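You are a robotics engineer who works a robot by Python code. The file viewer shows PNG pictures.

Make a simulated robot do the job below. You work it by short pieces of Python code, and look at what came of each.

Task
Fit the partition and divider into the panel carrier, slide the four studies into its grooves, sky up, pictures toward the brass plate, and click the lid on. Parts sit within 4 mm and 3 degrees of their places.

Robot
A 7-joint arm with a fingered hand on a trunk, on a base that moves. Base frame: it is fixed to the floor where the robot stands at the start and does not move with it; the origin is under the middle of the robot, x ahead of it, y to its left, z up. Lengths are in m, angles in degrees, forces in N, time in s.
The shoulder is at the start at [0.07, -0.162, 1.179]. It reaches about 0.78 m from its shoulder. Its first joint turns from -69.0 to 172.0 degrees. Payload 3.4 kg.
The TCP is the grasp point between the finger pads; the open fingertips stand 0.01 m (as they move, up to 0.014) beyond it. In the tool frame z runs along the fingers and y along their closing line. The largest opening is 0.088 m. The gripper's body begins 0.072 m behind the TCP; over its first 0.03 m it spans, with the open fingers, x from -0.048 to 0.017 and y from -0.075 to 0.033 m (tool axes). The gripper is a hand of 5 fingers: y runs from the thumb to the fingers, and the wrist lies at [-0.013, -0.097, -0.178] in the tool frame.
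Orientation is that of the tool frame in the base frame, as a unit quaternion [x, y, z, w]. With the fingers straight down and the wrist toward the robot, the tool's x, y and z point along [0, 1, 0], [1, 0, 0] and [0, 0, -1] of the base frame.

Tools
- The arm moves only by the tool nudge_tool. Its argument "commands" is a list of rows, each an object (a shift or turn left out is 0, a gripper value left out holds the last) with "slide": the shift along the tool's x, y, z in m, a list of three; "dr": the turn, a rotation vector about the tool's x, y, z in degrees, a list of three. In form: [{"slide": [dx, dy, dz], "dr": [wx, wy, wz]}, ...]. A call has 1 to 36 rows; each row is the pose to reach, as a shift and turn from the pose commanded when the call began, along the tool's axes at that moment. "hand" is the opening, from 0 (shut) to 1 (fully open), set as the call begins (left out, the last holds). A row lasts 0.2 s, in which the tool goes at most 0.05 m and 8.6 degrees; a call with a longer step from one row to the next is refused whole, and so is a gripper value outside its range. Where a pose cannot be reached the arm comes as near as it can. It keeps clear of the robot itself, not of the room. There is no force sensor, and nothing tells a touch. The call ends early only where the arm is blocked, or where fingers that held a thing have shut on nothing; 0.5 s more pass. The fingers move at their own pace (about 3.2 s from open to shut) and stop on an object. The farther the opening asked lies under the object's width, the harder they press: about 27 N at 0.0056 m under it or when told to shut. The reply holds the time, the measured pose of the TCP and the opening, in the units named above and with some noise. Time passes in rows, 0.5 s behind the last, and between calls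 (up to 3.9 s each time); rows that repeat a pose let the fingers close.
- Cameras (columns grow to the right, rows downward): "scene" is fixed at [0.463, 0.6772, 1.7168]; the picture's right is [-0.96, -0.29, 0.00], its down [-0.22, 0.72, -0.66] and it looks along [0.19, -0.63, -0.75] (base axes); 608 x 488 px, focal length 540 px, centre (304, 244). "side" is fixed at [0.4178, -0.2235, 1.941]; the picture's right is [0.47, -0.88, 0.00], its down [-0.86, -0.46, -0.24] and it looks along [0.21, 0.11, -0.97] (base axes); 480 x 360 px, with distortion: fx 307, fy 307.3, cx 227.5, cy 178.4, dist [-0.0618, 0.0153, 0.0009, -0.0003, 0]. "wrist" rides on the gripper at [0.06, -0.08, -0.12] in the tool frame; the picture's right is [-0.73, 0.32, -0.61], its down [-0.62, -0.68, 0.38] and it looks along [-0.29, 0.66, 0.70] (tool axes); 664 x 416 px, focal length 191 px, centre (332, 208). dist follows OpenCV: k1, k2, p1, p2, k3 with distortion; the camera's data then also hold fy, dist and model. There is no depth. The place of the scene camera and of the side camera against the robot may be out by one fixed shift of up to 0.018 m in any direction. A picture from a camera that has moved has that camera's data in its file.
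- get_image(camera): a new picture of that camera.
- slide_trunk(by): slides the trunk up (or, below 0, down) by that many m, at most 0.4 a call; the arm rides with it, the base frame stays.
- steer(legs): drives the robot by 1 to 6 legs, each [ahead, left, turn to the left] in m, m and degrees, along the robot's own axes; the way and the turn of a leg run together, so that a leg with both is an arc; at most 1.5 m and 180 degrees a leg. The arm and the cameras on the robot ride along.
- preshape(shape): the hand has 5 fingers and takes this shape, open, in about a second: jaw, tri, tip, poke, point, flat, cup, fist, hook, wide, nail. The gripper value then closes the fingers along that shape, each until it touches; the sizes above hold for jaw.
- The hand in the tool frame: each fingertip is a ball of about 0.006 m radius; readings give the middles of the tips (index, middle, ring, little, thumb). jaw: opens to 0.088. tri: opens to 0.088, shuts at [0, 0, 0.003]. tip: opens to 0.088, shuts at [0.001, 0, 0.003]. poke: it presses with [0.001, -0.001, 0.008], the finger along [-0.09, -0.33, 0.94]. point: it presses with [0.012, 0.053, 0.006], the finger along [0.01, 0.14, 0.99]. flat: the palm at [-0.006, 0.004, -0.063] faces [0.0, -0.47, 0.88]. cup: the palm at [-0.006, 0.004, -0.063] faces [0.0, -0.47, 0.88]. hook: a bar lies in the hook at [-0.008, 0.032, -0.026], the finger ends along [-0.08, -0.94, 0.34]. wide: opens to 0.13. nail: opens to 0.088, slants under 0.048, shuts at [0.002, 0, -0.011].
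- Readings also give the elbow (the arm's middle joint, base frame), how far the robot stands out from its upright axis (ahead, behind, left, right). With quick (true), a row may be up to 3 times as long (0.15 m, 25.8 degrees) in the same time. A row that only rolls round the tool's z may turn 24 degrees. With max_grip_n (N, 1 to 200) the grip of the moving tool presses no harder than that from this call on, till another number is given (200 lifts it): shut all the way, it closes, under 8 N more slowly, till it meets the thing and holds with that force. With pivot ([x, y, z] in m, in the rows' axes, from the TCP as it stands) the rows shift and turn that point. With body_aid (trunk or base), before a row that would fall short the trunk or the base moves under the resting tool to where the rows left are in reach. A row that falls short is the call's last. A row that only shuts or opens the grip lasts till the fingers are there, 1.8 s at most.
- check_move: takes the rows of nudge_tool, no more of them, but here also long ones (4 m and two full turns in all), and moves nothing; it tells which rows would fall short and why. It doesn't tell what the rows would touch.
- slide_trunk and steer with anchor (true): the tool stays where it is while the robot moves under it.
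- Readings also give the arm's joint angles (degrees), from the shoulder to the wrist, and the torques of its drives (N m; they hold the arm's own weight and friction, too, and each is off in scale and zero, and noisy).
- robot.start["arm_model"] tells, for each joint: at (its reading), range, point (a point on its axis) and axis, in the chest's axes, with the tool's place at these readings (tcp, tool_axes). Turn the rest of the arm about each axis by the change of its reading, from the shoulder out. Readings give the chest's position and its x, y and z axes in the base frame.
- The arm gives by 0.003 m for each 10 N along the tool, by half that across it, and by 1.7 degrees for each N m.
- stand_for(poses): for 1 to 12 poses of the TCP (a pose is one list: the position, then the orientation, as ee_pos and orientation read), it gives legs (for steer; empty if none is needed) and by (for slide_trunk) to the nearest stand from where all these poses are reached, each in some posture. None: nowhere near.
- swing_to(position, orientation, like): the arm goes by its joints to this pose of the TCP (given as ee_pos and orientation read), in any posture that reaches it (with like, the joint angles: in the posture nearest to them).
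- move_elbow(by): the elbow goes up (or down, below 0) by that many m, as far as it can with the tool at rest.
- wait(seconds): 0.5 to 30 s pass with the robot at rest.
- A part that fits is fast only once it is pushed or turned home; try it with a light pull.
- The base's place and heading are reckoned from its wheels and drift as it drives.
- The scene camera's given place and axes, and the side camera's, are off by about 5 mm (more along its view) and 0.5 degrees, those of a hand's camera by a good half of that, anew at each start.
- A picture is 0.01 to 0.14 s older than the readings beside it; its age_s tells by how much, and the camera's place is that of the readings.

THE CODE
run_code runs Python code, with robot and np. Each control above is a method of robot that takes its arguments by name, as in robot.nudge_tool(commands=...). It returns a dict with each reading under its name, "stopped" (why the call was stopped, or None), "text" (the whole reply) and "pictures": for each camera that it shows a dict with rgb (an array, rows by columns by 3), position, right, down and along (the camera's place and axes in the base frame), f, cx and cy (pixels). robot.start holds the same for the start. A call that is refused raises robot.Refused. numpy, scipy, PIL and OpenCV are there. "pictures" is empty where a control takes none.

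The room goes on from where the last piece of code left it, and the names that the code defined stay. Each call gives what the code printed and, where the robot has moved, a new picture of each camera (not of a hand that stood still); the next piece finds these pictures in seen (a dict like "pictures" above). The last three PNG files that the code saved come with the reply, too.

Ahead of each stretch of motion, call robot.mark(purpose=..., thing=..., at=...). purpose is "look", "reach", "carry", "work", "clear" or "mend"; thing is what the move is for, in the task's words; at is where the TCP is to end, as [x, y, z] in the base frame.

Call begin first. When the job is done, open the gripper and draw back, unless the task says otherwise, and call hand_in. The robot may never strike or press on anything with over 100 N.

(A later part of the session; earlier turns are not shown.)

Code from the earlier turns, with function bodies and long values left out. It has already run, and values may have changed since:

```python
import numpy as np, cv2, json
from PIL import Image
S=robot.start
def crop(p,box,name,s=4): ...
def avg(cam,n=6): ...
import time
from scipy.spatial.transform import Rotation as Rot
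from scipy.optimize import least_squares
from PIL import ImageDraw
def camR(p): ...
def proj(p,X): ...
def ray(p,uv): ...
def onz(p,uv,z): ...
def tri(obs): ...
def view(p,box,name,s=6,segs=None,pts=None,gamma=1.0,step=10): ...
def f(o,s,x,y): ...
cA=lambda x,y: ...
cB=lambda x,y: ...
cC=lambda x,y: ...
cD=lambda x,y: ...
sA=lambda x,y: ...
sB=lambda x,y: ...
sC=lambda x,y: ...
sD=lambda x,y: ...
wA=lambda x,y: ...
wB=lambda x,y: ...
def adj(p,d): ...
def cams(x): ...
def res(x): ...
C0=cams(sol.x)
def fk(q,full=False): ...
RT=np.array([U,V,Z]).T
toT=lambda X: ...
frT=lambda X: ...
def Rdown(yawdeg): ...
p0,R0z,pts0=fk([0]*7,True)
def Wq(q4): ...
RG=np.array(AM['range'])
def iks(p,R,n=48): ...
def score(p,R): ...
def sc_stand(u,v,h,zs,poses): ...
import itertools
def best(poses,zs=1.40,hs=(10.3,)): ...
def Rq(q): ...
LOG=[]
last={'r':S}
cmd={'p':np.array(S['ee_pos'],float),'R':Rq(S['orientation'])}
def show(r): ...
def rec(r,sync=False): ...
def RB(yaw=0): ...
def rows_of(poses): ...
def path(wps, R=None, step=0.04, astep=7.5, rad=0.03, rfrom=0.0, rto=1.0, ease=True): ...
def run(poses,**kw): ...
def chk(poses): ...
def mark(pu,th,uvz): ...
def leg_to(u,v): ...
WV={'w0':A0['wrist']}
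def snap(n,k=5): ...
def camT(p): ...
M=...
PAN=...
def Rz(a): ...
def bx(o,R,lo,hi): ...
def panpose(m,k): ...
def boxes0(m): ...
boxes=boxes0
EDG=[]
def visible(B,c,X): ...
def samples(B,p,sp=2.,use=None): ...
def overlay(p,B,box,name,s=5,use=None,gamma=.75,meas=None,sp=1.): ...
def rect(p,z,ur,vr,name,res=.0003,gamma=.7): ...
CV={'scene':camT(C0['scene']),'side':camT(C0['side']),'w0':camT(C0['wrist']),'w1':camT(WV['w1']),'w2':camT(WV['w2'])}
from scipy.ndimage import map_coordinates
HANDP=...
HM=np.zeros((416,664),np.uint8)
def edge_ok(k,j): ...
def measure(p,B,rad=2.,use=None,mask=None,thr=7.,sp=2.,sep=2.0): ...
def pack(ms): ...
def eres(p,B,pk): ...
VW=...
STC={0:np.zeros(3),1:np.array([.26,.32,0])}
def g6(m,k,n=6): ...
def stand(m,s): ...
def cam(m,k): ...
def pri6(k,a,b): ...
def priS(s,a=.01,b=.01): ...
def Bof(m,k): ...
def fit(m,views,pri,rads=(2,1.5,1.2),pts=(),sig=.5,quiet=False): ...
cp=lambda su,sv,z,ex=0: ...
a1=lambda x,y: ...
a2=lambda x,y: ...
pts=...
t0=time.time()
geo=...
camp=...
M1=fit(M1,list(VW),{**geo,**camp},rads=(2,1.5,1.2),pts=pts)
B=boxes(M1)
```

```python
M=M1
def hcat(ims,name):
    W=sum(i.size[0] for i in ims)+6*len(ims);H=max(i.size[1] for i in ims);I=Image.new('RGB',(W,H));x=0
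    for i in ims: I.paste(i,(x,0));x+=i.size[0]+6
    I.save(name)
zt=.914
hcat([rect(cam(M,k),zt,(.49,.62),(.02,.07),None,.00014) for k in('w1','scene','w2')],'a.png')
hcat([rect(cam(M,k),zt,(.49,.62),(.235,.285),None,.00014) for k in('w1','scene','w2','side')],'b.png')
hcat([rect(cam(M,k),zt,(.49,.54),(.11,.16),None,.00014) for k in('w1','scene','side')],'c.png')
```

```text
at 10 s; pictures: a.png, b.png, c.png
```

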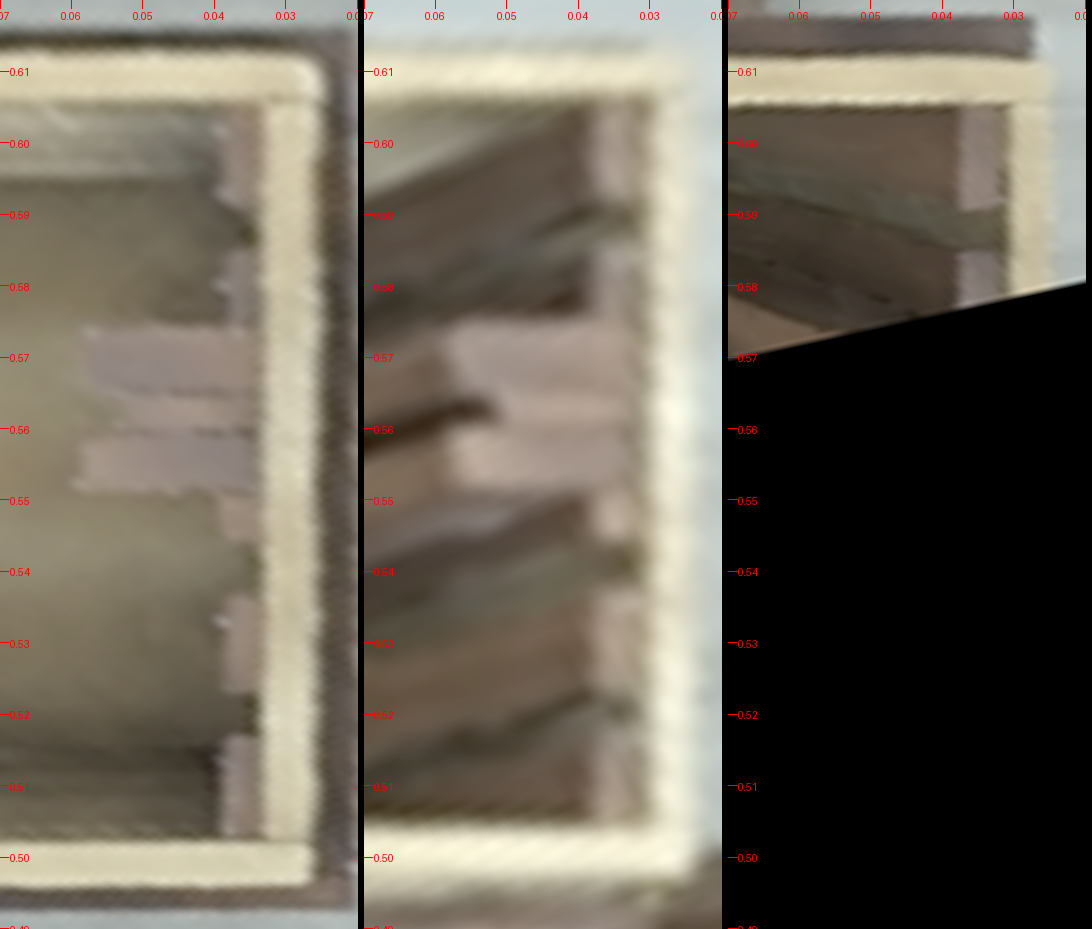

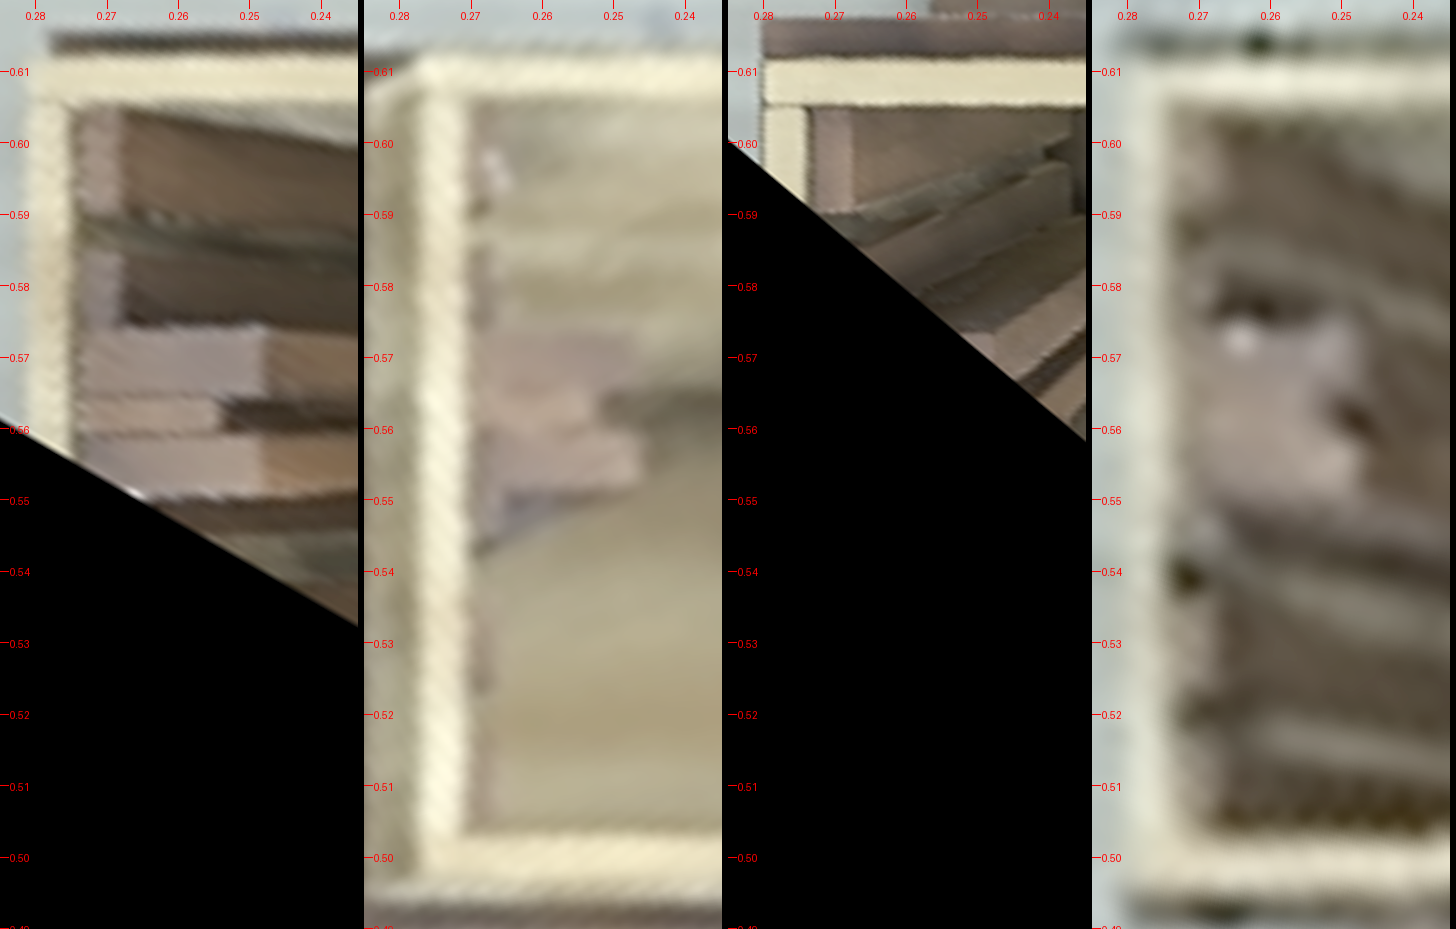

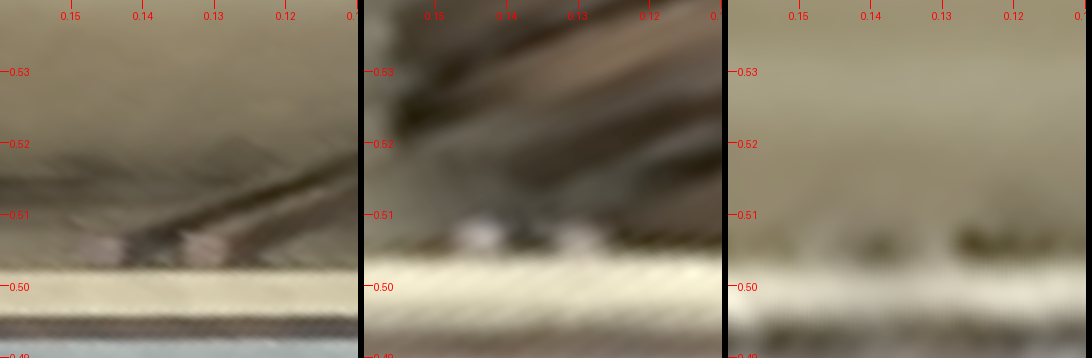

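```python
M.update(zt=.9154,g_blue=.0337,g_gray=.0081,g_part=-.0136,g_small=-.0341,gw=.0027,gwp=.0037,rd=.006,gb=.1003,gs=.0117,gd=-.0146,gdw=.0047,fr=.005,frd=.005,zf=.7747)
M['part_t']=.005;M['part_h']=.174
for k in('blue','gray','orange','purple'): M[k+'_t']=.003; M[k+'_h']=.181; M[k+'_z']=.950
M['div_h']=.170
def boxes(m):
    B=boxes0(m); o=[m['cu'],m['cv'],0];R=Rz(m['cyaw']);ai=m['a']-m['t'];bi=m['b']-m['t'];zt,zf=m['zt'],m['zf'];gw=m['gw'];rd=m['rd']
    L=[(-ai,m['g_small']-gw,bi-rd),(m['g_small']+gw,m['g_part']-m['gwp'],bi-rd),(m['g_part']+m['gwp'],m['g_gray']-m['gs'],bi-rd),
       (m['g_gray']-m['gs'],m['g_gray']-gw,m['gb']-rd),(m['g_gray']-gw,m['g_gray']+gw,m['gb']),(m['g_gray']+gw,m['g_gray']+m['gs'],m['gb']-rd),
       (m['g_gray']+m['gs'],m['g_blue']-gw,bi-rd),(m['g_blue']+gw,ai,bi-rd)]
    for s,n in((1,'l'),(-1,'r')):
        for i,(u0,u1,v0) in enumerate(L): B[f'rib{n}{i}']=bx(o,R,[u0,s*v0,zf],[u1,s*bi,zt])
        B['fr'+n]=bx(o,R,[-ai,m['gd']+s*m['gdw'],zf],[-ai+m['frd'],m['gd']+s*(m['gdw']+m['fr']),zt])
        o2,R2=panpose(m,'part'); t2=m['part_t']/2
        B['part_r'+n]=bx(o2,R2,[-t2,m['gd']+s*m['gdw'],-m['part_h']],[-t2-m['frd'],m['gd']+s*(m['gdw']+m['fr']),-m['prz']])
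    B['_floor']=bx(o,R,[-ai,-bi,m['z0']],[ai,bi,zf])
    return B
M['prz']=.032
ST=1
def tobel(X,R=None,m=None):
    Rs,t=stand(m or M,ST); return Rs.T@(np.array(X)-t)
r=run(path([tobel((.87,.15,1.01)),tobel((.909,.153,.975))],RB()),hand=0.35)
r=rec(robot.wait(seconds=.5))
p=snap('w3'); R=Rq(r['orientation']); print(R.T@(p['position']-r['ee_pos']),Rot.from_matrix(R.T@camR(p).T).as_rotvec(degrees=True),r['fingertips'])
VW['w3']=dict(p=camT(p),st=1)
overlay(cam(M,'w3'),boxes(M),(0,0,480,416),'a.png',3)
```

```text
t 11.9 stop None uvz [0.7726 0.1354 1.037 ] yaw,rv,ru [-0.09  0.   -0.  ] w 0.0285 
  q [-66.4, 146.5, 4.7, 112.0, 4.6, -36.4, 150.8] tau [11.58, 1.92, 1.33, -0.32, -0.08, -0.38, 0.0] base [0.3078, 0.2755, -0.2] chest [0.3112, 0.2728, 1.388]
t 12.4 stop None uvz [0.7727 0.1355 1.037 ] yaw,rv,ru [-0.09  0.   -0.  ] w 0.0285 
  q [-66.4, 146.5, 4.7, 112.0, 4.6, -36.3, 150.8] tau [11.18, 1.53, 1.28, -0.92, -0.12, -0.36, 0.0] base [0.3078, 0.2755, -0.2] chest [0.3113, 0.273, 1.388]
[ 0.0585 -0.0791 -0.1213] [-39.1957  45.5974 136.0794] [[0.0069, 0.0213, 0.0028], [-0.0067, 0.021, 0.0028], [-0.0218, -0.0058, -0.0474], [-0.0317, -0.0069, -0.0529], [-0.0002, -0.0219, 0.0029]]
at 12 s; pictures: scene, wrist, side, a.png
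```

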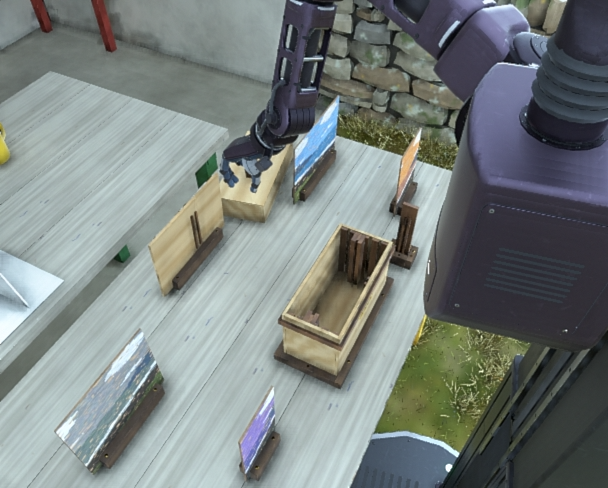

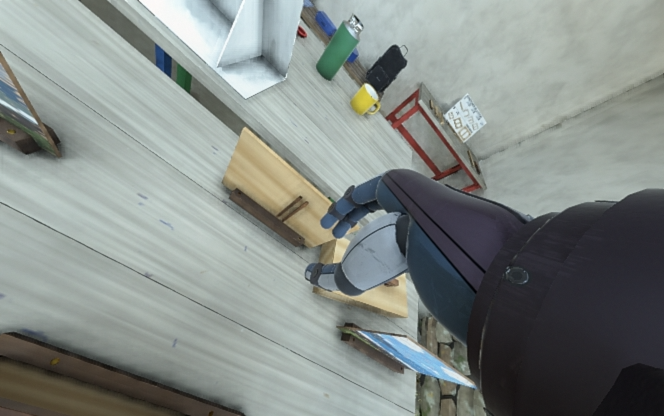

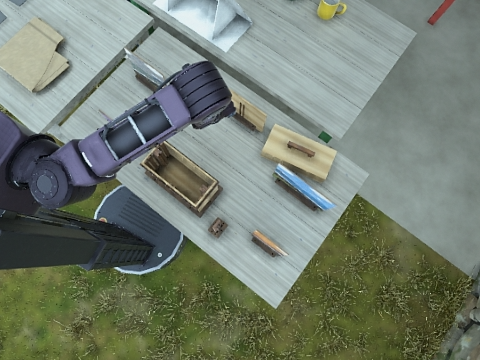

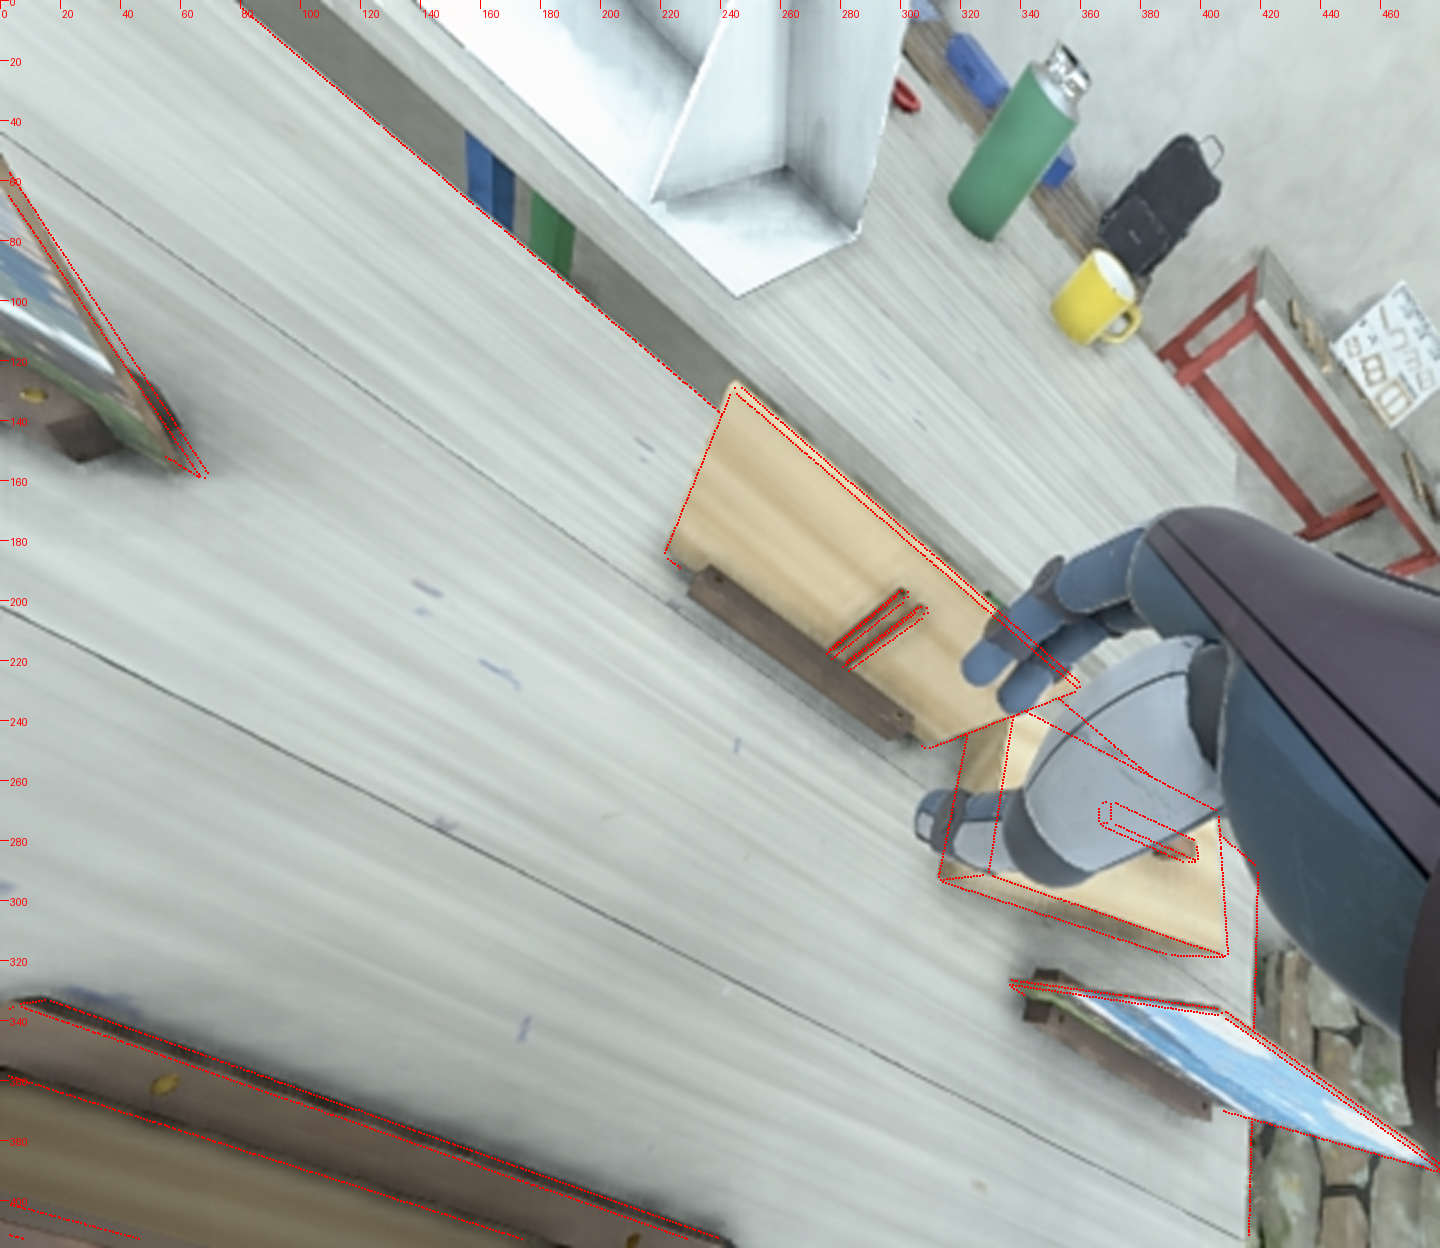

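```python
print(LOG[-2]['text'])
cmd['p']=np.array(last['r']['ee_pos'],float)
chk(path([tobel((.87,.15,1.01)),tobel((.909,.153,.975))],RB()))
def chestT(r=None):
    r=r or last['r']; return np.array(r['chest position'],float),np.array(r['chest axes'],float).T
def allq(pw,Rw,r=None,n=72):
    c,Rc=chestT(r); p=Rc.T@(pw-c);R=Rc.T@Rw
    e,q4,g,E,W=iks(p,R,n); out=[]
    for i in range(n):
        Rf=Rot.from_euler('YXZ',-e[i],degrees=True)*Rot.from_euler('y',-q4,degrees=True)
        w=-(Rf.inv()*Rot.from_matrix(R@np.linalg.inv(R0z))).as_euler('ZYZ',degrees=True)
        for ww in (w,np.array([(w[0]+360)%360-180,-w[1],(w[2]+360)%360-180])):
            q=np.r_[e[i],q4,ww]
            if (q>RG[:,0]).all() and (q<RG[:,1]).all(): out.append((q,E[i]))
    return out
q0=np.array(last['r']['joint angles']); c,Rc=chestT()
HP=np.array([[0,.03,.01],[0,-.03,.01],[-.048,0,-.03],[.07,-.09,-.11],[-.013,-.097,-.178]])
def simswing(q0,q1):
    o=[]
    for t in np.linspace(0,1,21):
        p,R,pt=fk(q0+(q1-q0)*t,True); o.append(np.r_[toT(c+Rc@p),(c+(p+HP@R.T)@Rc.T)[:,2].min(),np.degrees(np.arccos(-R[2,2]/np.linalg.norm(R[:,2])))])
    return np.array(o)
for q,E in allq(frT((.87,.15,1.04)),RB()):
    o=simswing(q0,q); print(np.round(q),np.round(E,2),'min',np.round(o.min(0)[:4],2),'max',np.round(o.max(0),2))
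```

```text
min [ 0.76 -0.17  1.01  1.  ] max [ 0.87  0.15  1.16  1.14 22.79]
[  46.   50.  -57.   87. -143.   59. -132.] [ 0.24 -0.38 -0.14] min [ 0.77 -0.05  1.02  1.  ] max [ 0.87  0.15  1.14  1.12 77.23]
[ 42.  49. -50.  87.  35. -61.  45.] [ 0.23 -0.38 -0.15] min [ 0.76 -0.17  1.02  1.01] max [ 0.87  0.15  1.16  1.14 23.47]
[  42.   49.  -50.   87. -145.   61. -135.] [ 0.23 -0.38 -0.15] min [ 0.77 -0.04  1.02  1.01] max [ 0.87  0.15  1.14  1.12 77.97]
[ 39.  46. -43.  87.  34. -63.  41.] [ 0.23 -0.37 -0.16] min [ 0.77 -0.17  1.02  1.01] max [ 0.87  0.15  1.16  1.14 24.14]
[  39.   46.  -43.   87. -146.   63. -139.] [ 0.23 -0.37 -0.16] min [ 0.77 -0.04  1.02  1.01] max [ 0.87  0.15  1.14  1.12 78.8 ]
[ 36.  44. -37.  87.  32. -65.  38.] [ 0.23 -0.36 -0.18] min [ 0.77 -0.16  1.02  1.01] max [ 0.87  0.15  1.16  1.14 24.81]
[  36.   44.  -37.   87. -148.   65. -142.] [ 0.23 -0.36 -0.18] min [ 0.77 -0.03  1.03  1.01] max [ 0.87  0.15  1.14  1.12 79.73]
[ 33.  41. -32.  87.  30. -67.  34.] [ 0.22 -0.35 -0.19] min [ 0.77 -0.16  1.02  1.01] max [ 0.87  0.15  1.16  1.14 25.5 ]
[  33.   41.  -32.   87. -150.   67. -146.] [ 0.22 -0.35 -0.19] min [ 0.77 -0.02  1.03  1.01] max [ 0.87  0.15  1.15  1.12 80.74]
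[ 31.  39. -27.  87.  28. -69.  31.] [ 0.22 -0.34 -0.2 ] min [ 0.77 -0.16  1.02  1.01] max [ 0.87  0.15  1.16  1.14 26.31]
[  31.   39.  -27.   87. -152.   69. -149.] [ 0.22 -0.34 -0.2 ] min [ 0.77 -0.01  1.03  1.01] max [ 0.87  0.15  1.15  1.13 81.85]
[ 30.  36. -22.  87.  26. -70.  27.] [ 0.22 -0.33 -0.21] min [ 0.77 -0.16  1.02  1.01] max [ 0.87  0.15  1.16  1.14 27.17]
[  30.   36.  -22.   87. -154.   70. -153.] [ 0.22 -0.33 -0.21] min [ 0.77 -0.01  1.03  1.02] max [ 0.87  0.15  1.15  1.13 83.04]
[ 28.  33. -17.  87.  24. -72.  24.] [ 0.22 -0.32 -0.22] min [ 0.77 -0.16  1.02  1.01] max [ 0.87  0.15  1.16  1.14 28.05]
[  28.   33.  -17.   87. -156.   72. -156.] [ 0.22 -0.32 -0.22] min [ 0.77 -0.01  1.03  1.02] max [ 0.87  0.15  1.15  1.13 84.31]
[ 27.  30. -13.  87.  21. -73.  20.] [ 0.22 -0.31 -0.23] min [ 0.77 -0.16  1.02  1.01] max [ 0.87  0.15  1.17  1.15 28.98]
[  27.   30.  -13.   87. -159.   73. -160.] [ 0.22 -0.31 -0.23] min [ 0.77 -0.    1.03  1.02] max [ 0.87  0.15  1.16  1.13 85.66]
[ 27.  27.  -9.  87.  19. -75.  17.] [ 0.22 -0.29 -0.24] min [ 0.77 -0.16  1.02  1.01] max [ 0.87  0.15  1.17  1.15 29.95]
[  27.   27.   -9.   87. -161.   75. -163.] [ 0.22 -0.29 -0.24] min [0.77 0.   1.03 1.02] max [ 0.87  0.15  1.16  1.14 87.09]
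[ 26.  23.  -5.  87.  16. -76.  13.] [ 0.22 -0.28 -0.24] min [ 0.77 -0.17  1.02  1.01] max [ 0.87  0.15  1.17  1.15 30.97]
[  26.   23.   -5.   87. -164.   76. -167.] [ 0.22 -0.28 -0.24] min [0.77 0.   1.03 1.02] max [ 0.87  0.15  1.17  1.14 88.71]
[ 26.  20.  -1.  87.  14. -77.   9.] [ 0.22 -0.27 -0.25] min [ 0.77 -0.17  1.02  1.01] max [ 0.87  0.15  1.18  1.16 32.04]
[ 26.  17.   3.  87.  11. -77.   6.] [ 0.23 -0.25 -0.25] min [ 0.77 -0.17  1.02  1.01] max [ 0.87  0.15  1.18  1.16 33.16]
[ 27.  14.   7.  87.   9. -78.   2.] [ 0.23 -0.24 -0.26] min [ 0.77 -0.17  1.02  1.01] max [ 0.87  0.15  1.19  1.16 34.35]
[ 27.  11.  11.  87.   6. -79.  -2.] [ 0.23 -0.22 -0.26] min [ 0.77 -0.18  1.03  1.01] max [ 0.87  0.15  1.19  1.17 35.61]
[ 28.   8.  14.  87.   4. -79.  -6.] [ 0.24 -0.21 -0.26] min [ 0.77 -0.18  1.03  1.01] max [ 0.87  0.15  1.2   1.18 36.93]
[ 29.   5.  18.  87.   1. -79.  -9.] [ 0.24 -0.19 -0.26] min [ 0.77 -0.19  1.03  1.02] max [ 0.87  0.15  1.21  1.18 38.34]
[ 30.   2.  22.  87.  -2. -79. -13.] [ 0.25 -0.18 -0.25] min [ 0.77 -0.19  1.03  1.02] max [ 0.87  0.15  1.22  1.19 39.82]
[ 31.  -1.  26.  87.  -4. -79. -17.] [ 0.25 -0.16 -0.25] min [ 0.77 -0.2   1.03  1.02] max [ 0.87  0.15  1.23  1.2  41.44]
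[ 32.  -4.  30.  87.  -7. -79. -21.] [ 0.26 -0.15 -0.25] min [ 0.77 -0.21  1.03  1.02] max [ 0.87  0.15  1.24  1.21 43.17]
[ 34.  -7.  34.  87.  -9. -78. -24.] [ 0.26 -0.14 -0.24] min [ 0.77 -0.21  1.03  1.02] max [ 0.87  0.15  1.25  1.22 45.01]
[ 36.  -9.  38.  87. -12. -77. -28.] [ 0.27 -0.13 -0.24] min [ 0.77 -0.22  1.03  1.02] max [ 0.87  0.15  1.27  1.24 46.96]
[ 38. -12.  42.  87. -15. -76. -32.] [ 0.28 -0.11 -0.23] min [ 0.77 -0.23  1.03  1.02] max [ 0.88  0.15  1.28  1.25 49.02]
[ 40. -14.  46.  87. -17. -75. -35.] [ 0.28 -0.1  -0.22] min [ 0.77 -0.24  1.03  1.02] max [ 0.88  0.15  1.3   1.27 51.21]
[ 40. -14.  46.  87. 163.  75. 145.] [ 0.28 -0.1  -0.22] min [ 0.72 -0.26  1.03  1.02] max [  0.87   0.15   1.46   1.34 166.34]
[ 43. -16.  51.  87. -19. -74. -39.] [ 0.29 -0.09 -0.21] min [ 0.77 -0.25  1.03  1.02] max [ 0.88  0.15  1.32  1.29 53.53]
[ 43. -16.  51.  87. 161.  74. 141.] [ 0.29 -0.09 -0.21] min [ 0.71 -0.27  1.03  1.02] max [  0.87   0.15   1.48   1.35 168.93]
[ 45. -18.  56.  87. -22. -73. -43.] [ 0.3  -0.09 -0.2 ] min [ 0.76 -0.27  1.03  1.02] max [ 0.89  0.15  1.34  1.31 55.97]
[ 45. -18.  56.  87. 158.  73. 137.] [ 0.3  -0.09 -0.2 ] min [ 0.69 -0.28  1.03  1.02] max [  0.87   0.15   1.5    1.36 171.39]
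[ 48. -20.  60.  87. -24. -72. -46.] [ 0.3  -0.08 -0.19] min [ 0.75 -0.28  1.03  1.02] max [ 0.89  0.15  1.36  1.33 58.53]
[ 48. -20.  60.  87. 156.  72. 134.] [ 0.3  -0.08 -0.19] min [ 0.67 -0.29  1.03  1.02] max [  0.87   0.15   1.51   1.37 173.58]
[ 51. -21.  65.  87. -26. -70. -50.] [ 0.31 -0.07 -0.18] min [ 0.74 -0.29  1.03  1.02] max [ 0.9   0.15  1.38  1.34 61.22]
[ 51. -21.  65.  87. 154.  70. 130.] [ 0.31 -0.07 -0.18] min [ 0.65 -0.3   1.03  1.02] max [  0.87   0.15   1.53   1.38 175.14]
[ 55. -22.  70.  87. -28. -68. -53.] [ 0.32 -0.07 -0.16] min [ 0.73 -0.3   1.03  1.02] max [ 0.9   0.15  1.4   1.36 64.01]
[ 55. -22.  70.  87. 152.  68. 127.] [ 0.32 -0.07 -0.16] min [ 0.63 -0.31  1.03  1.02] max [  0.87   0.15   1.55   1.4  175.44]
[ 78. -23. 107.  87. -40. -54. -78.] [ 0.36 -0.06 -0.07] min [ 0.59 -0.39  1.02  1.01] max [ 0.92  0.15  1.58  1.5  85.37]
[ 78. -23. 107.  87. 140.  54. 102.] [ 0.36 -0.06 -0.07] min [ 0.47 -0.36  1.01  1.  ] max [  0.88   0.15   1.68   1.5  162.16]
[ 82. -22. 112.  87. -41. -51. -81.] [ 0.36 -0.07 -0.05] min [ 0.56 -0.4   1.02  1.01] max [ 0.92  0.15  1.61  1.52 88.58]
[ 82. -22. 112.  87. 139.  51.  99.] [ 0.36 -0.07 -0.05] min [ 0.45 -0.37  1.01  1.  ] max [  0.89   0.15   1.69   1.52 160.78]
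[ 85. -21. 117.  87. -42. -49. -85.] [ 0.37 -0.07 -0.04] min [ 0.54 -0.41  1.01  1.  ] max [ 0.92  0.15  1.63  1.53 91.76]
[ 85. -21. 117.  87. 138.  49.  95.] [ 0.37 -0.07 -0.04] min [ 0.42 -0.37  1.01  0.99] max [  0.89   0.15   1.71   1.53 159.69]
[ 88. -19. 122.  87. -43. -46. -89.] [ 0.37 -0.08 -0.03] min [ 0.51 -0.42  1.01  1.  ] max [ 0.92  0.15  1.66  1.55 94.9 ]
[ 88. -19. 122.  87. 137.  46.  91.] [ 0.37 -0.08 -0.03] min [ 0.4  -0.37  1.    0.99] max [  0.89   0.16   1.73   1.55 158.61]
[ 90. -17. 127.  87. -44. -44. -92.] [ 0.37 -0.09 -0.01] min [ 0.48 -0.43  1.    0.99] max [ 0.92  0.15  1.68  1.56 97.98]
[ 90. -17. 127.  87. 136.  44.  88.] [ 0.37 -0.09 -0.01] min [ 0.37 -0.37  1.    0.98] max [  0.89   0.16   1.74   1.56 157.56]
[ 93. -15. 131.  87. -44. -41. -96.] [ 0.37 -0.1  -0.  ] min [ 0.45 -0.43  1.    0.98] max [  0.92   0.15   1.7    1.58 100.99]
[ 93. -15. 131.  87. 136.  41.  84.] [ 0.37 -0.1  -0.  ] min [ 0.35 -0.37  0.99  0.98] max [  0.89   0.16   1.76   1.58 156.54]
[  95.  -13.  136.   87.  -45.  -38. -100.] [ 0.38 -0.11  0.01] min [ 0.43 -0.43  0.99  0.98] max [  0.92   0.15   1.72   1.59 103.93]
[ 95. -13. 136.  87. 135.  38.  80.] [ 0.38 -0.11  0.01] min [ 0.32 -0.37  0.99  0.97] max [  0.89   0.17   1.77   1.59 155.55]
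[  98.  -11.  140.   87.  -44.  -36. -105.] [ 0.38 -0.12  0.02] min [ 0.4  -0.44  0.98  0.97] max [  0.92   0.15   1.74   1.6  106.79]
[ 98. -11. 140.  87. 136.  36.  75.] [ 0.38 -0.12  0.02] min [ 0.3  -0.37  0.98  0.96] max [  0.89   0.17   1.78   1.6  154.61]
[  99.   -8.  144.   87.  -44.  -33. -109.] [ 0.38 -0.13  0.03] min [ 0.37 -0.44  0.98  0.97] max [  0.92   0.16   1.76   1.61 109.55]
[ 99.  -8. 144.  87. 136.  33.  71.] [ 0.38 -0.13  0.03] min [ 0.28 -0.37  0.98  0.96] max [  0.89   0.17   1.79   1.61 153.68]
at 12 s; pictures: scene, wrist, side
```

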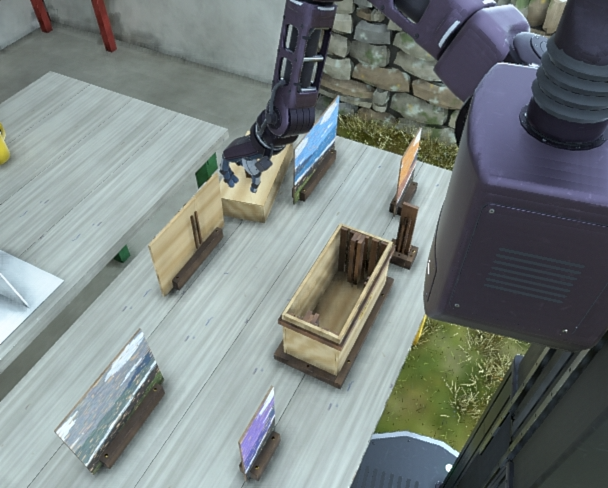

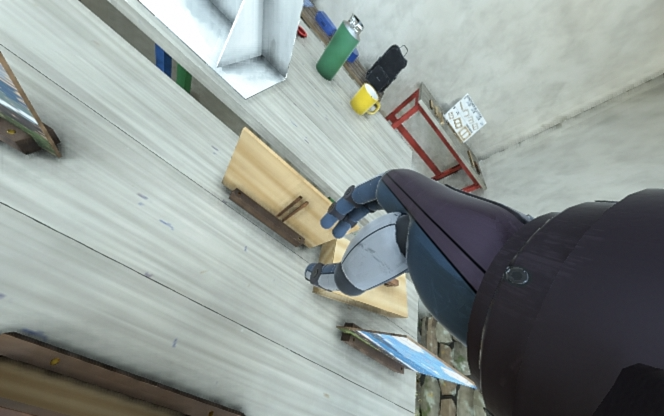

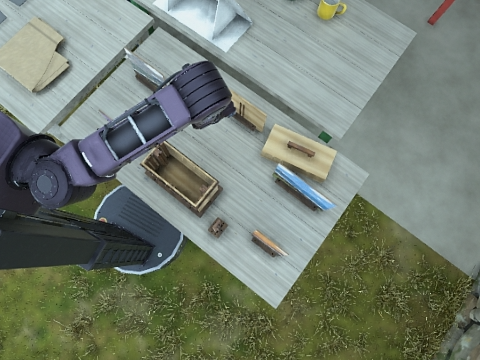

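```python
print(LOG[-2]['text'][:200],'...',{k:v for k,v in LOG[-2].items() if k not in LOG[-1]})
chk(path([tobel((.87,.15,1.01)),tobel((.909,.153,.975))],RB()))
for q,E in allq(frT((.895,.153,1.03)),RB()):
    if q[1]>30 and q[5]<0:
        o=simswing(q0,q); print(np.round(q),np.round(E,2),'min',np.round(o.min(0)[:4],2),'max',np.round(o.max(0),2))
```

```text
t: 11.9
ee_pos: [0.7844, -0.0049, 1.037]
orientation: [0.768, 0.64, 0.0, 0.0]
width: 0.0285
shape: tri
fingertips: [[0.0069, 0.0213, 0.0028], [-0.0067, 0.021, 0.0028], [-0.0218, -0.0058, -0.0474], [-0 ... {'out of reach, approached as far as the arm can': 'row 3 (row 3: joint 1, 2 at its end (1 is at the shoulder); short by 0.02 m and 0.0 degrees)', "joints allow a turn about the tool's z of": [0.0, -30.0]}
5 would fall short: row 1, 2, 3, 4, 5 (row 1: joint 1, 2 at its end (1 is at the shoulder); short by 0.018 m and 0.0 degrees; another posture of the arm reaches the last pose; with body_aid the robot looks for a place from which the rows are in reach)
fingertips at the last pose, as now bent (base frame): [[0.941, -0.009, 0.974], [0.938, -0.022, 0.974], [0.909, -0.031, 1.024], [0.907, -0.041, 1.029], [0.897, -0.008, 0.974]]
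[  96.   40. -142.   78.   49.  -25.   90.] [ 0.32 -0.34  0.  ] min [ 0.65 -0.21  0.91  0.89] max [ 0.89  0.15  1.13  1.12 20.53]
[  93.   42. -137.   78.   50.  -28.   85.] [ 0.31 -0.35 -0.01] min [ 0.66 -0.21  0.92  0.9 ] max [ 0.89  0.15  1.14  1.12 18.2 ]
[  90.   44. -131.   78.   50.  -31.   80.] [ 0.31 -0.36 -0.02] min [ 0.67 -0.21  0.93  0.91] max [ 0.89  0.15  1.14  1.12 15.83]
[  87.   46. -124.   78.   50.  -33.   76.] [ 0.3  -0.36 -0.03] min [ 0.68 -0.21  0.94  0.92] max [ 0.89  0.15  1.14  1.13 16.04]
[  83.   47. -118.   78.   49.  -36.   72.] [ 0.3  -0.37 -0.04] min [ 0.69 -0.21  0.95  0.93] max [ 0.89  0.15  1.15  1.13 17.  ]
[  80.   48. -111.   78.   49.  -38.   69.] [ 0.29 -0.37 -0.05] min [ 0.7  -0.21  0.96  0.94] max [ 0.89  0.15  1.15  1.13 17.89]
[  75.   49. -104.   78.   48.  -41.   65.] [ 0.28 -0.37 -0.06] min [ 0.71 -0.21  0.96  0.95] max [ 0.89  0.15  1.15  1.14 18.69]
[ 71.  50. -96.  78.  47. -43.  62.] [ 0.28 -0.38 -0.08] min [ 0.71 -0.21  0.97  0.96] max [ 0.89  0.15  1.16  1.14 19.4 ]
[ 67.  50. -89.  78.  45. -46.  58.] [ 0.27 -0.38 -0.09] min [ 0.72 -0.21  0.98  0.97] max [ 0.89  0.15  1.16  1.14 20.31]
[ 62.  49. -81.  78.  44. -48.  55.] [ 0.27 -0.38 -0.1 ] min [ 0.73 -0.2   0.98  0.97] max [ 0.89  0.15  1.16  1.14 21.13]
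[ 58.  49. -74.  78.  42. -50.  52.] [ 0.26 -0.37 -0.11] min [ 0.74 -0.2   0.99  0.98] max [ 0.89  0.15  1.16  1.14 21.87]
[ 54.  48. -67.  78.  41. -53.  49.] [ 0.26 -0.37 -0.13] min [ 0.75 -0.2   0.99  0.98] max [ 0.89  0.15  1.16  1.14 22.56]
[ 50.  47. -60.  78.  39. -55.  45.] [ 0.26 -0.37 -0.14] min [ 0.76 -0.2   1.    0.99] max [ 0.89  0.15  1.16  1.14 23.32]
[ 46.  45. -53.  78.  37. -57.  42.] [ 0.25 -0.36 -0.15] min [ 0.76 -0.19  1.    0.99] max [ 0.89  0.15  1.16  1.14 24.13]
[ 43.  43. -47.  78.  35. -59.  39.] [ 0.25 -0.35 -0.16] min [ 0.77 -0.19  1.    0.99] max [ 0.89  0.15  1.16  1.14 24.92]
[ 41.  41. -41.  78.  33. -61.  36.] [ 0.25 -0.35 -0.17] min [ 0.77 -0.19  1.    0.99] max [ 0.9   0.15  1.16  1.14 25.7 ]
[ 38.  39. -36.  78.  31. -63.  32.] [ 0.24 -0.34 -0.18] min [ 0.77 -0.19  1.01  0.99] max [ 0.9   0.15  1.17  1.14 26.49]
[ 36.  36. -30.  78.  29. -64.  29.] [ 0.24 -0.33 -0.19] min [ 0.77 -0.19  1.01  1.  ] max [ 0.9   0.15  1.17  1.15 27.29]
[ 35.  34. -25.  78.  26. -66.  26.] [ 0.24 -0.32 -0.2 ] min [ 0.77 -0.19  1.01  1.  ] max [ 0.9   0.15  1.17  1.15 28.15]
[ 33.  31. -21.  78.  24. -67.  22.] [ 0.24 -0.31 -0.21] min [ 0.77 -0.19  1.01  1.  ] max [ 0.9   0.15  1.17  1.15 29.11]
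at 12 s; pictures: scene, wrist, side
```

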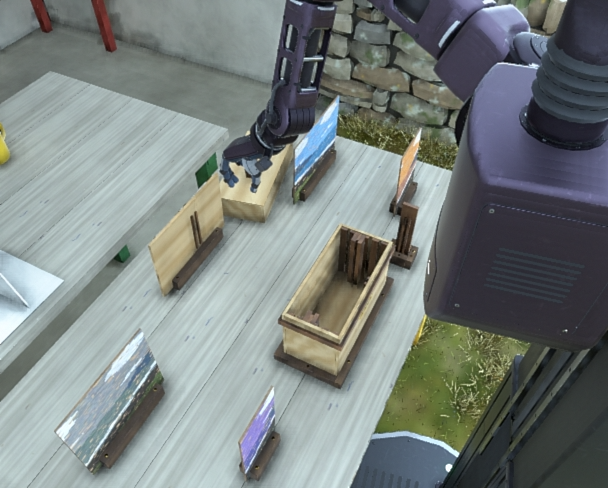

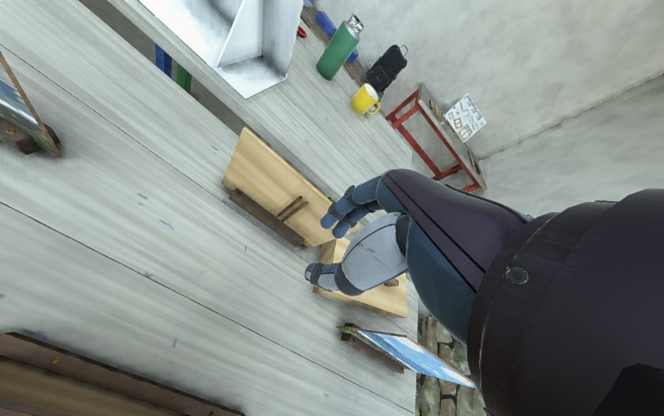

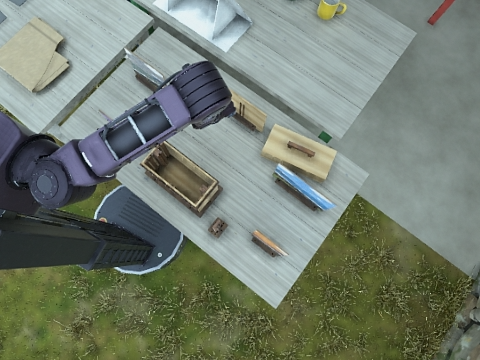

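```python
BASEK=set(LOG[-1])
def rec(r,sync=False):
    LOG.append(r); last['r']=r; show(r)
    ex={k:v for k,v in r.items() if k not in BASEK}
    if ex: print('  EXTRA',ex)
    if sync or r['stopped'] or any('reach' in k for k in ex): cmd['p']=np.array(r['ee_pos'],float); cmd['R']=Rq(r['orientation'])
    return r
def run(poses,check=True,**kw):
    if check:
        t=robot.check_move(commands=rows_of(poses))['text']
        if not t.startswith('every row'): raise Exception(t)
    r=robot.nudge_tool(commands=rows_of(poses),**kw)
    cmd['p'],cmd['R']=poses[-1][0].copy(),poses[-1][1].copy()
    return rec(r)
mark('mend','partition',(.895,.153,1.05))
r=rec(robot.swing_to(position=[float(a) for a in frT((.895,.153,1.05))],orientation=[float(a) for a in Rot.from_matrix(RB()).as_quat()],like=[48,46,-55,80,37,-57,43]),True)
```

```text
t 16.3 stop None uvz [0.8951 0.1545 1.0501] yaw,rv,ru [-0.   -0.23  0.1 ] w 0.0289 
  q [47.9, 45.6, -53.1, 80.4, 37.4, -59.9, 42.7] tau [11.23, 4.64, 4.25, 2.39, -0.21, 0.3, -0.01] base [0.3078, 0.2755, -0.2] chest [0.3114, 0.2731, 1.3881]
at 16 s; pictures: scene, wrist, side
```

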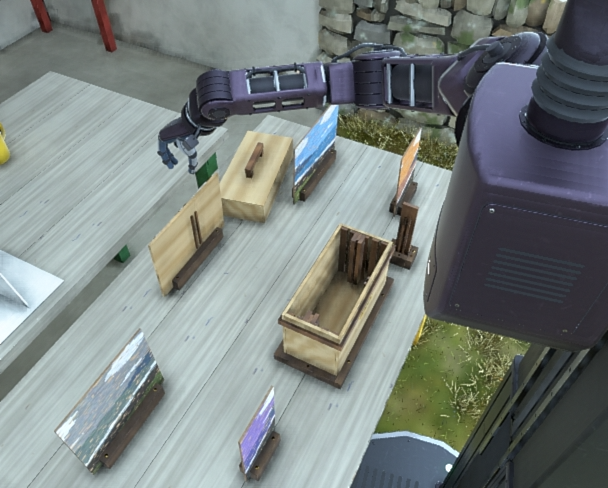

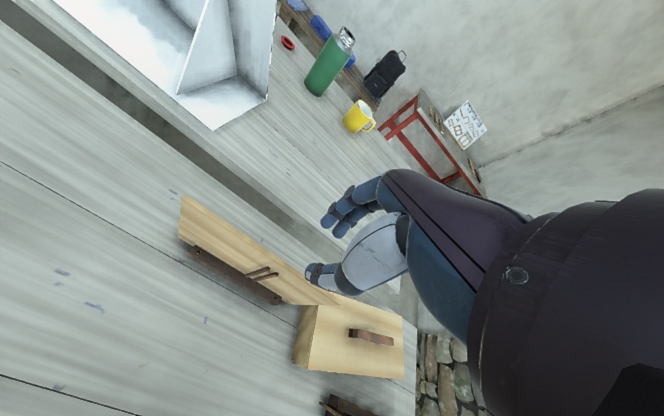

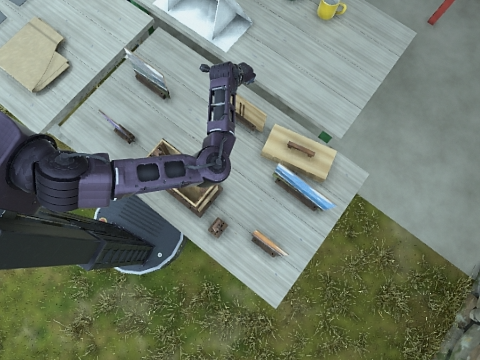

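```python
def addv(n,**kw):
    p=snap(n); r=last['r']; R=Rq(r['orientation']); print(n,'cam in tool',R.T@(p['position']-r['ee_pos']),Rot.from_matrix(R.T@camR(p).T).as_rotvec(degrees=True))
    VW[n]=dict(p=camT(p),st=ST,**kw)
addv('w4')
_eo=edge_ok
def edge_ok(k,j):
    if k.startswith('rib'):
        A,Bb=EDG[j]; ax=j//4; i=int(k[4]); inner=(A[1]<0) if k[3]=='l' else (A[1]>0)
        if ax!=2 and A[2]<0: return False
        if ax==0: return inner
        if ax==2: return False
        side=A[0]>0
        return (i,side) in((0,True),(1,False),(1,True),(2,False),(3,False),(5,True),(6,True),(7,False),(3,True),(5,False))
    return _eo(k,j)
for k in('w3','w4'):
    M=fit(M,[k],pri6(k+'_d',.002,.004),rads=(4,3,2,1.5))
for k in('w0','w1','w2','w3','w4'): camp.update(pri6(k+'_d',.0012,.0025))
geo.update({k:(None,.001) for k in 'zt g_blue g_gray g_part g_small gw gwp rd gb gs gd gdw part_t div_t prz'.split()})
for k in PAN: geo.update({k+'_rv':(0,.03),k+'_h':(None,.002)})
geo.update({k:(None,.003) for k in 'hz hw hl'.split()})
for k in VW: VW[k]['sep']=1.7
t0=time.time()
M=fit(M,list(VW),{**geo,**camp},rads=(2,1.5,1.2)); print(time.time()-t0)
overlay(cam(M,'w4'),boxes(M),(160,170,430,416),'a.png',5,meas=VW['w4']['ms'])
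overlay(cam(M,'w1'),boxes(M),(0,155,200,350),'b.png',6,meas=VW['w1']['ms'])
```

```text
w4 cam in tool [ 0.0588 -0.0787 -0.1191] [-39.4648  45.4202 135.9763]
w3 703 med|e| 0.10; 
w3_d0 -0.9±0.2, w3_d1 -1.2±0.2, w3_d2 0.1±0.1, w3_d3 -2.3±0.4, w3_d4 -0.3±0.5, w3_d5 -0.9±0.2
w4 598 med|e| 0.10; 
w4_d0 -1.6±0.3, w4_d1 -1.2±0.3, w4_d2 0.6±0.5, w4_d3 -1.3±0.7, w4_d4 -2.4±0.7, w4_d5 -1.4±0.5
scene 1368 med|e| 0.11; side 713 med|e| 0.10; w0 838 med|e| 0.10; w1 1236 med|e| 0.10; w2 855 med|e| 0.10; w3 780 med|e| 0.10; w4 614 med|e| 0.09; 
z0 767.9±0.8, tu0 395.7±1.0, tu1 1041.2±1.2, tv0 -416.0±1.5, tv1 715.8±1.8, tyaw 2.7±1.5, cu 554.5±0.9, cv 152.4±1.0, cyaw 1.9±1.5, a 57.8±0.1, b 126.4±0.2, t 6.2±0.0, zr 916.8±0.7, e 5.3±0.1, zl1 902.9±0.7, zl0 889.6±0.7, a2 72.4±0.2, b2 140.2±0.3, zp 786.9±0.8, du 495.1±1.0, dv -66.4±1.0, da 31.4±0.2, db 24.3±0.2, dz 797.3±0.8, lu 918.6±1.1, lv -134.4±1.1, la 63.4±0.2, lb 132.2±0.3, lz 829.7±0.8, lyaw 223.5±1.9, part_u 905.3±1.1, part_v 152.7±1.1, part_z 942.6±0.8, part_w 237.9±0.7, part_rv -39.8±2.5, part_yaw 2.2±1.8, blue_u 788.3±1.0, blue_v -224.5±1.2, blue_z 950.7±0.9, blue_w 237.6±1.2, blue_rv -30.3±2.5, blue_yaw -1.6±2.1, gray_u 796.3±1.2, gray_v 528.1±1.4, gray_z 949.8±0.8, gray_w 198.4±1.5, gray_rv -8.2±1.8, gray_yaw -9.0±2.6, orange_u 561.0±1.0, orange_v -245.4±1.2, orange_z 950.0±2.7, orange_w 129.3±1.5, orange_rv 29.9±2.4, orange_yaw 3.2±2.9, purple_u 548.4±1.3, purple_v 470.0±1.8, purple_z 951.2±2.6, purple_w 97.6±2.8, purple_rv -25.4±6.1, purple_yaw 3.5±4.7, div_u 495.7±1.0, div_v -66.0±1.0, div_z 938.3±0.7, div_w 33.1±0.2, div_rv 3.3±2.4, div_yaw 1567.6±8.1, zt 915.0±0.7, g_blue 34.3±0.2, g_gray 8.2±0.1, g_part -13.6±1.0, g_small -34.1±1.0, gw 2.1±0.1, gwp 3.7±1.0, rd 5.9±0.2, gb 100.5±0.3, gs 11.6±0.1, gd -14.8±0.3, gdw 4.7±0.1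, part_t 5.8±0.1, div_t 7.5±0.2, prz 32.7±0.8, part_h 171.5±1.2, blue_h 180.3±1.4, gray_h 181.0±2.0, orange_h 181.3±1.9, purple_h 181.2±2.0, div_h 170.0±2.0, hz 860.6±0.8, hw 7.4±0.2, hl 53.6±0.7, mt0 1.8±1.2, mt1 -0.9±1.3, mt2 -2.1±1.2, mt3 -6.3±1.6, mt4 0.9±1.4, mt5 -4.8±1.7, S1_0 0.6±1.5, S1_1 -1.4±1.7, S1_2 -0.2±2.2, scene_d0 -3.0±1.6, scene_d1 1.8±1.6, scene_d2 -2.0±1.5, scene_d3 -1.8±0.5, scene_d4 -4.1±0.7, scene_d5 1.3±1.5, side_d0 -3.0±1.5, side_d1 7.1±1.6, side_d2 2.9±1.9, side_d3 -7.4±1.0, side_d4 -3.3±1.0, side_d5 -0.9±1.5, df -22.4±163.9, dcx -505.7±211.3, dcy 187.4±171.2, w0_d0 -0.4±1.1, w0_d1 0.1±1.1, w0_d2 1.4±0.7, w0_d3 1.2±1.6, w0_d4 1.5±1.3, w0_d5 -0.3±2.0, w1_d0 1.2±0.8, w1_d1 1.6±0.7, w1_d2 -0.8±0.6, w1_d3 -1.3±1.2, w1_d4 1.9±1.2, w1_d5 0.5±1.2, w2_d0 0.3±0.6, w2_d1 -0.5±0.6, w2_d2 0.2±0.6, w2_d3 -0.0±1.2, w2_d4 0.5±1.2, w2_d5 0.6±1.2, w3_d0 -0.5±0.7, w3_d1 -0.6±0.6, w3_d2 -0.1±0.6, w3_d3 -2.0±1.2, w3_d4 -0.2±1.2, w3_d5 -0.2±1.2, w4_d0 -1.0±0.7, w4_d1 -0.6±0.7, w4_d2 0.3±0.7, w4_d3 -0.8±1.3, w4_d4 -1.6±1.4, w4_d5 -0.9±1.3
30.303566694259644
at 16 s; pictures: a.png, b.png
```

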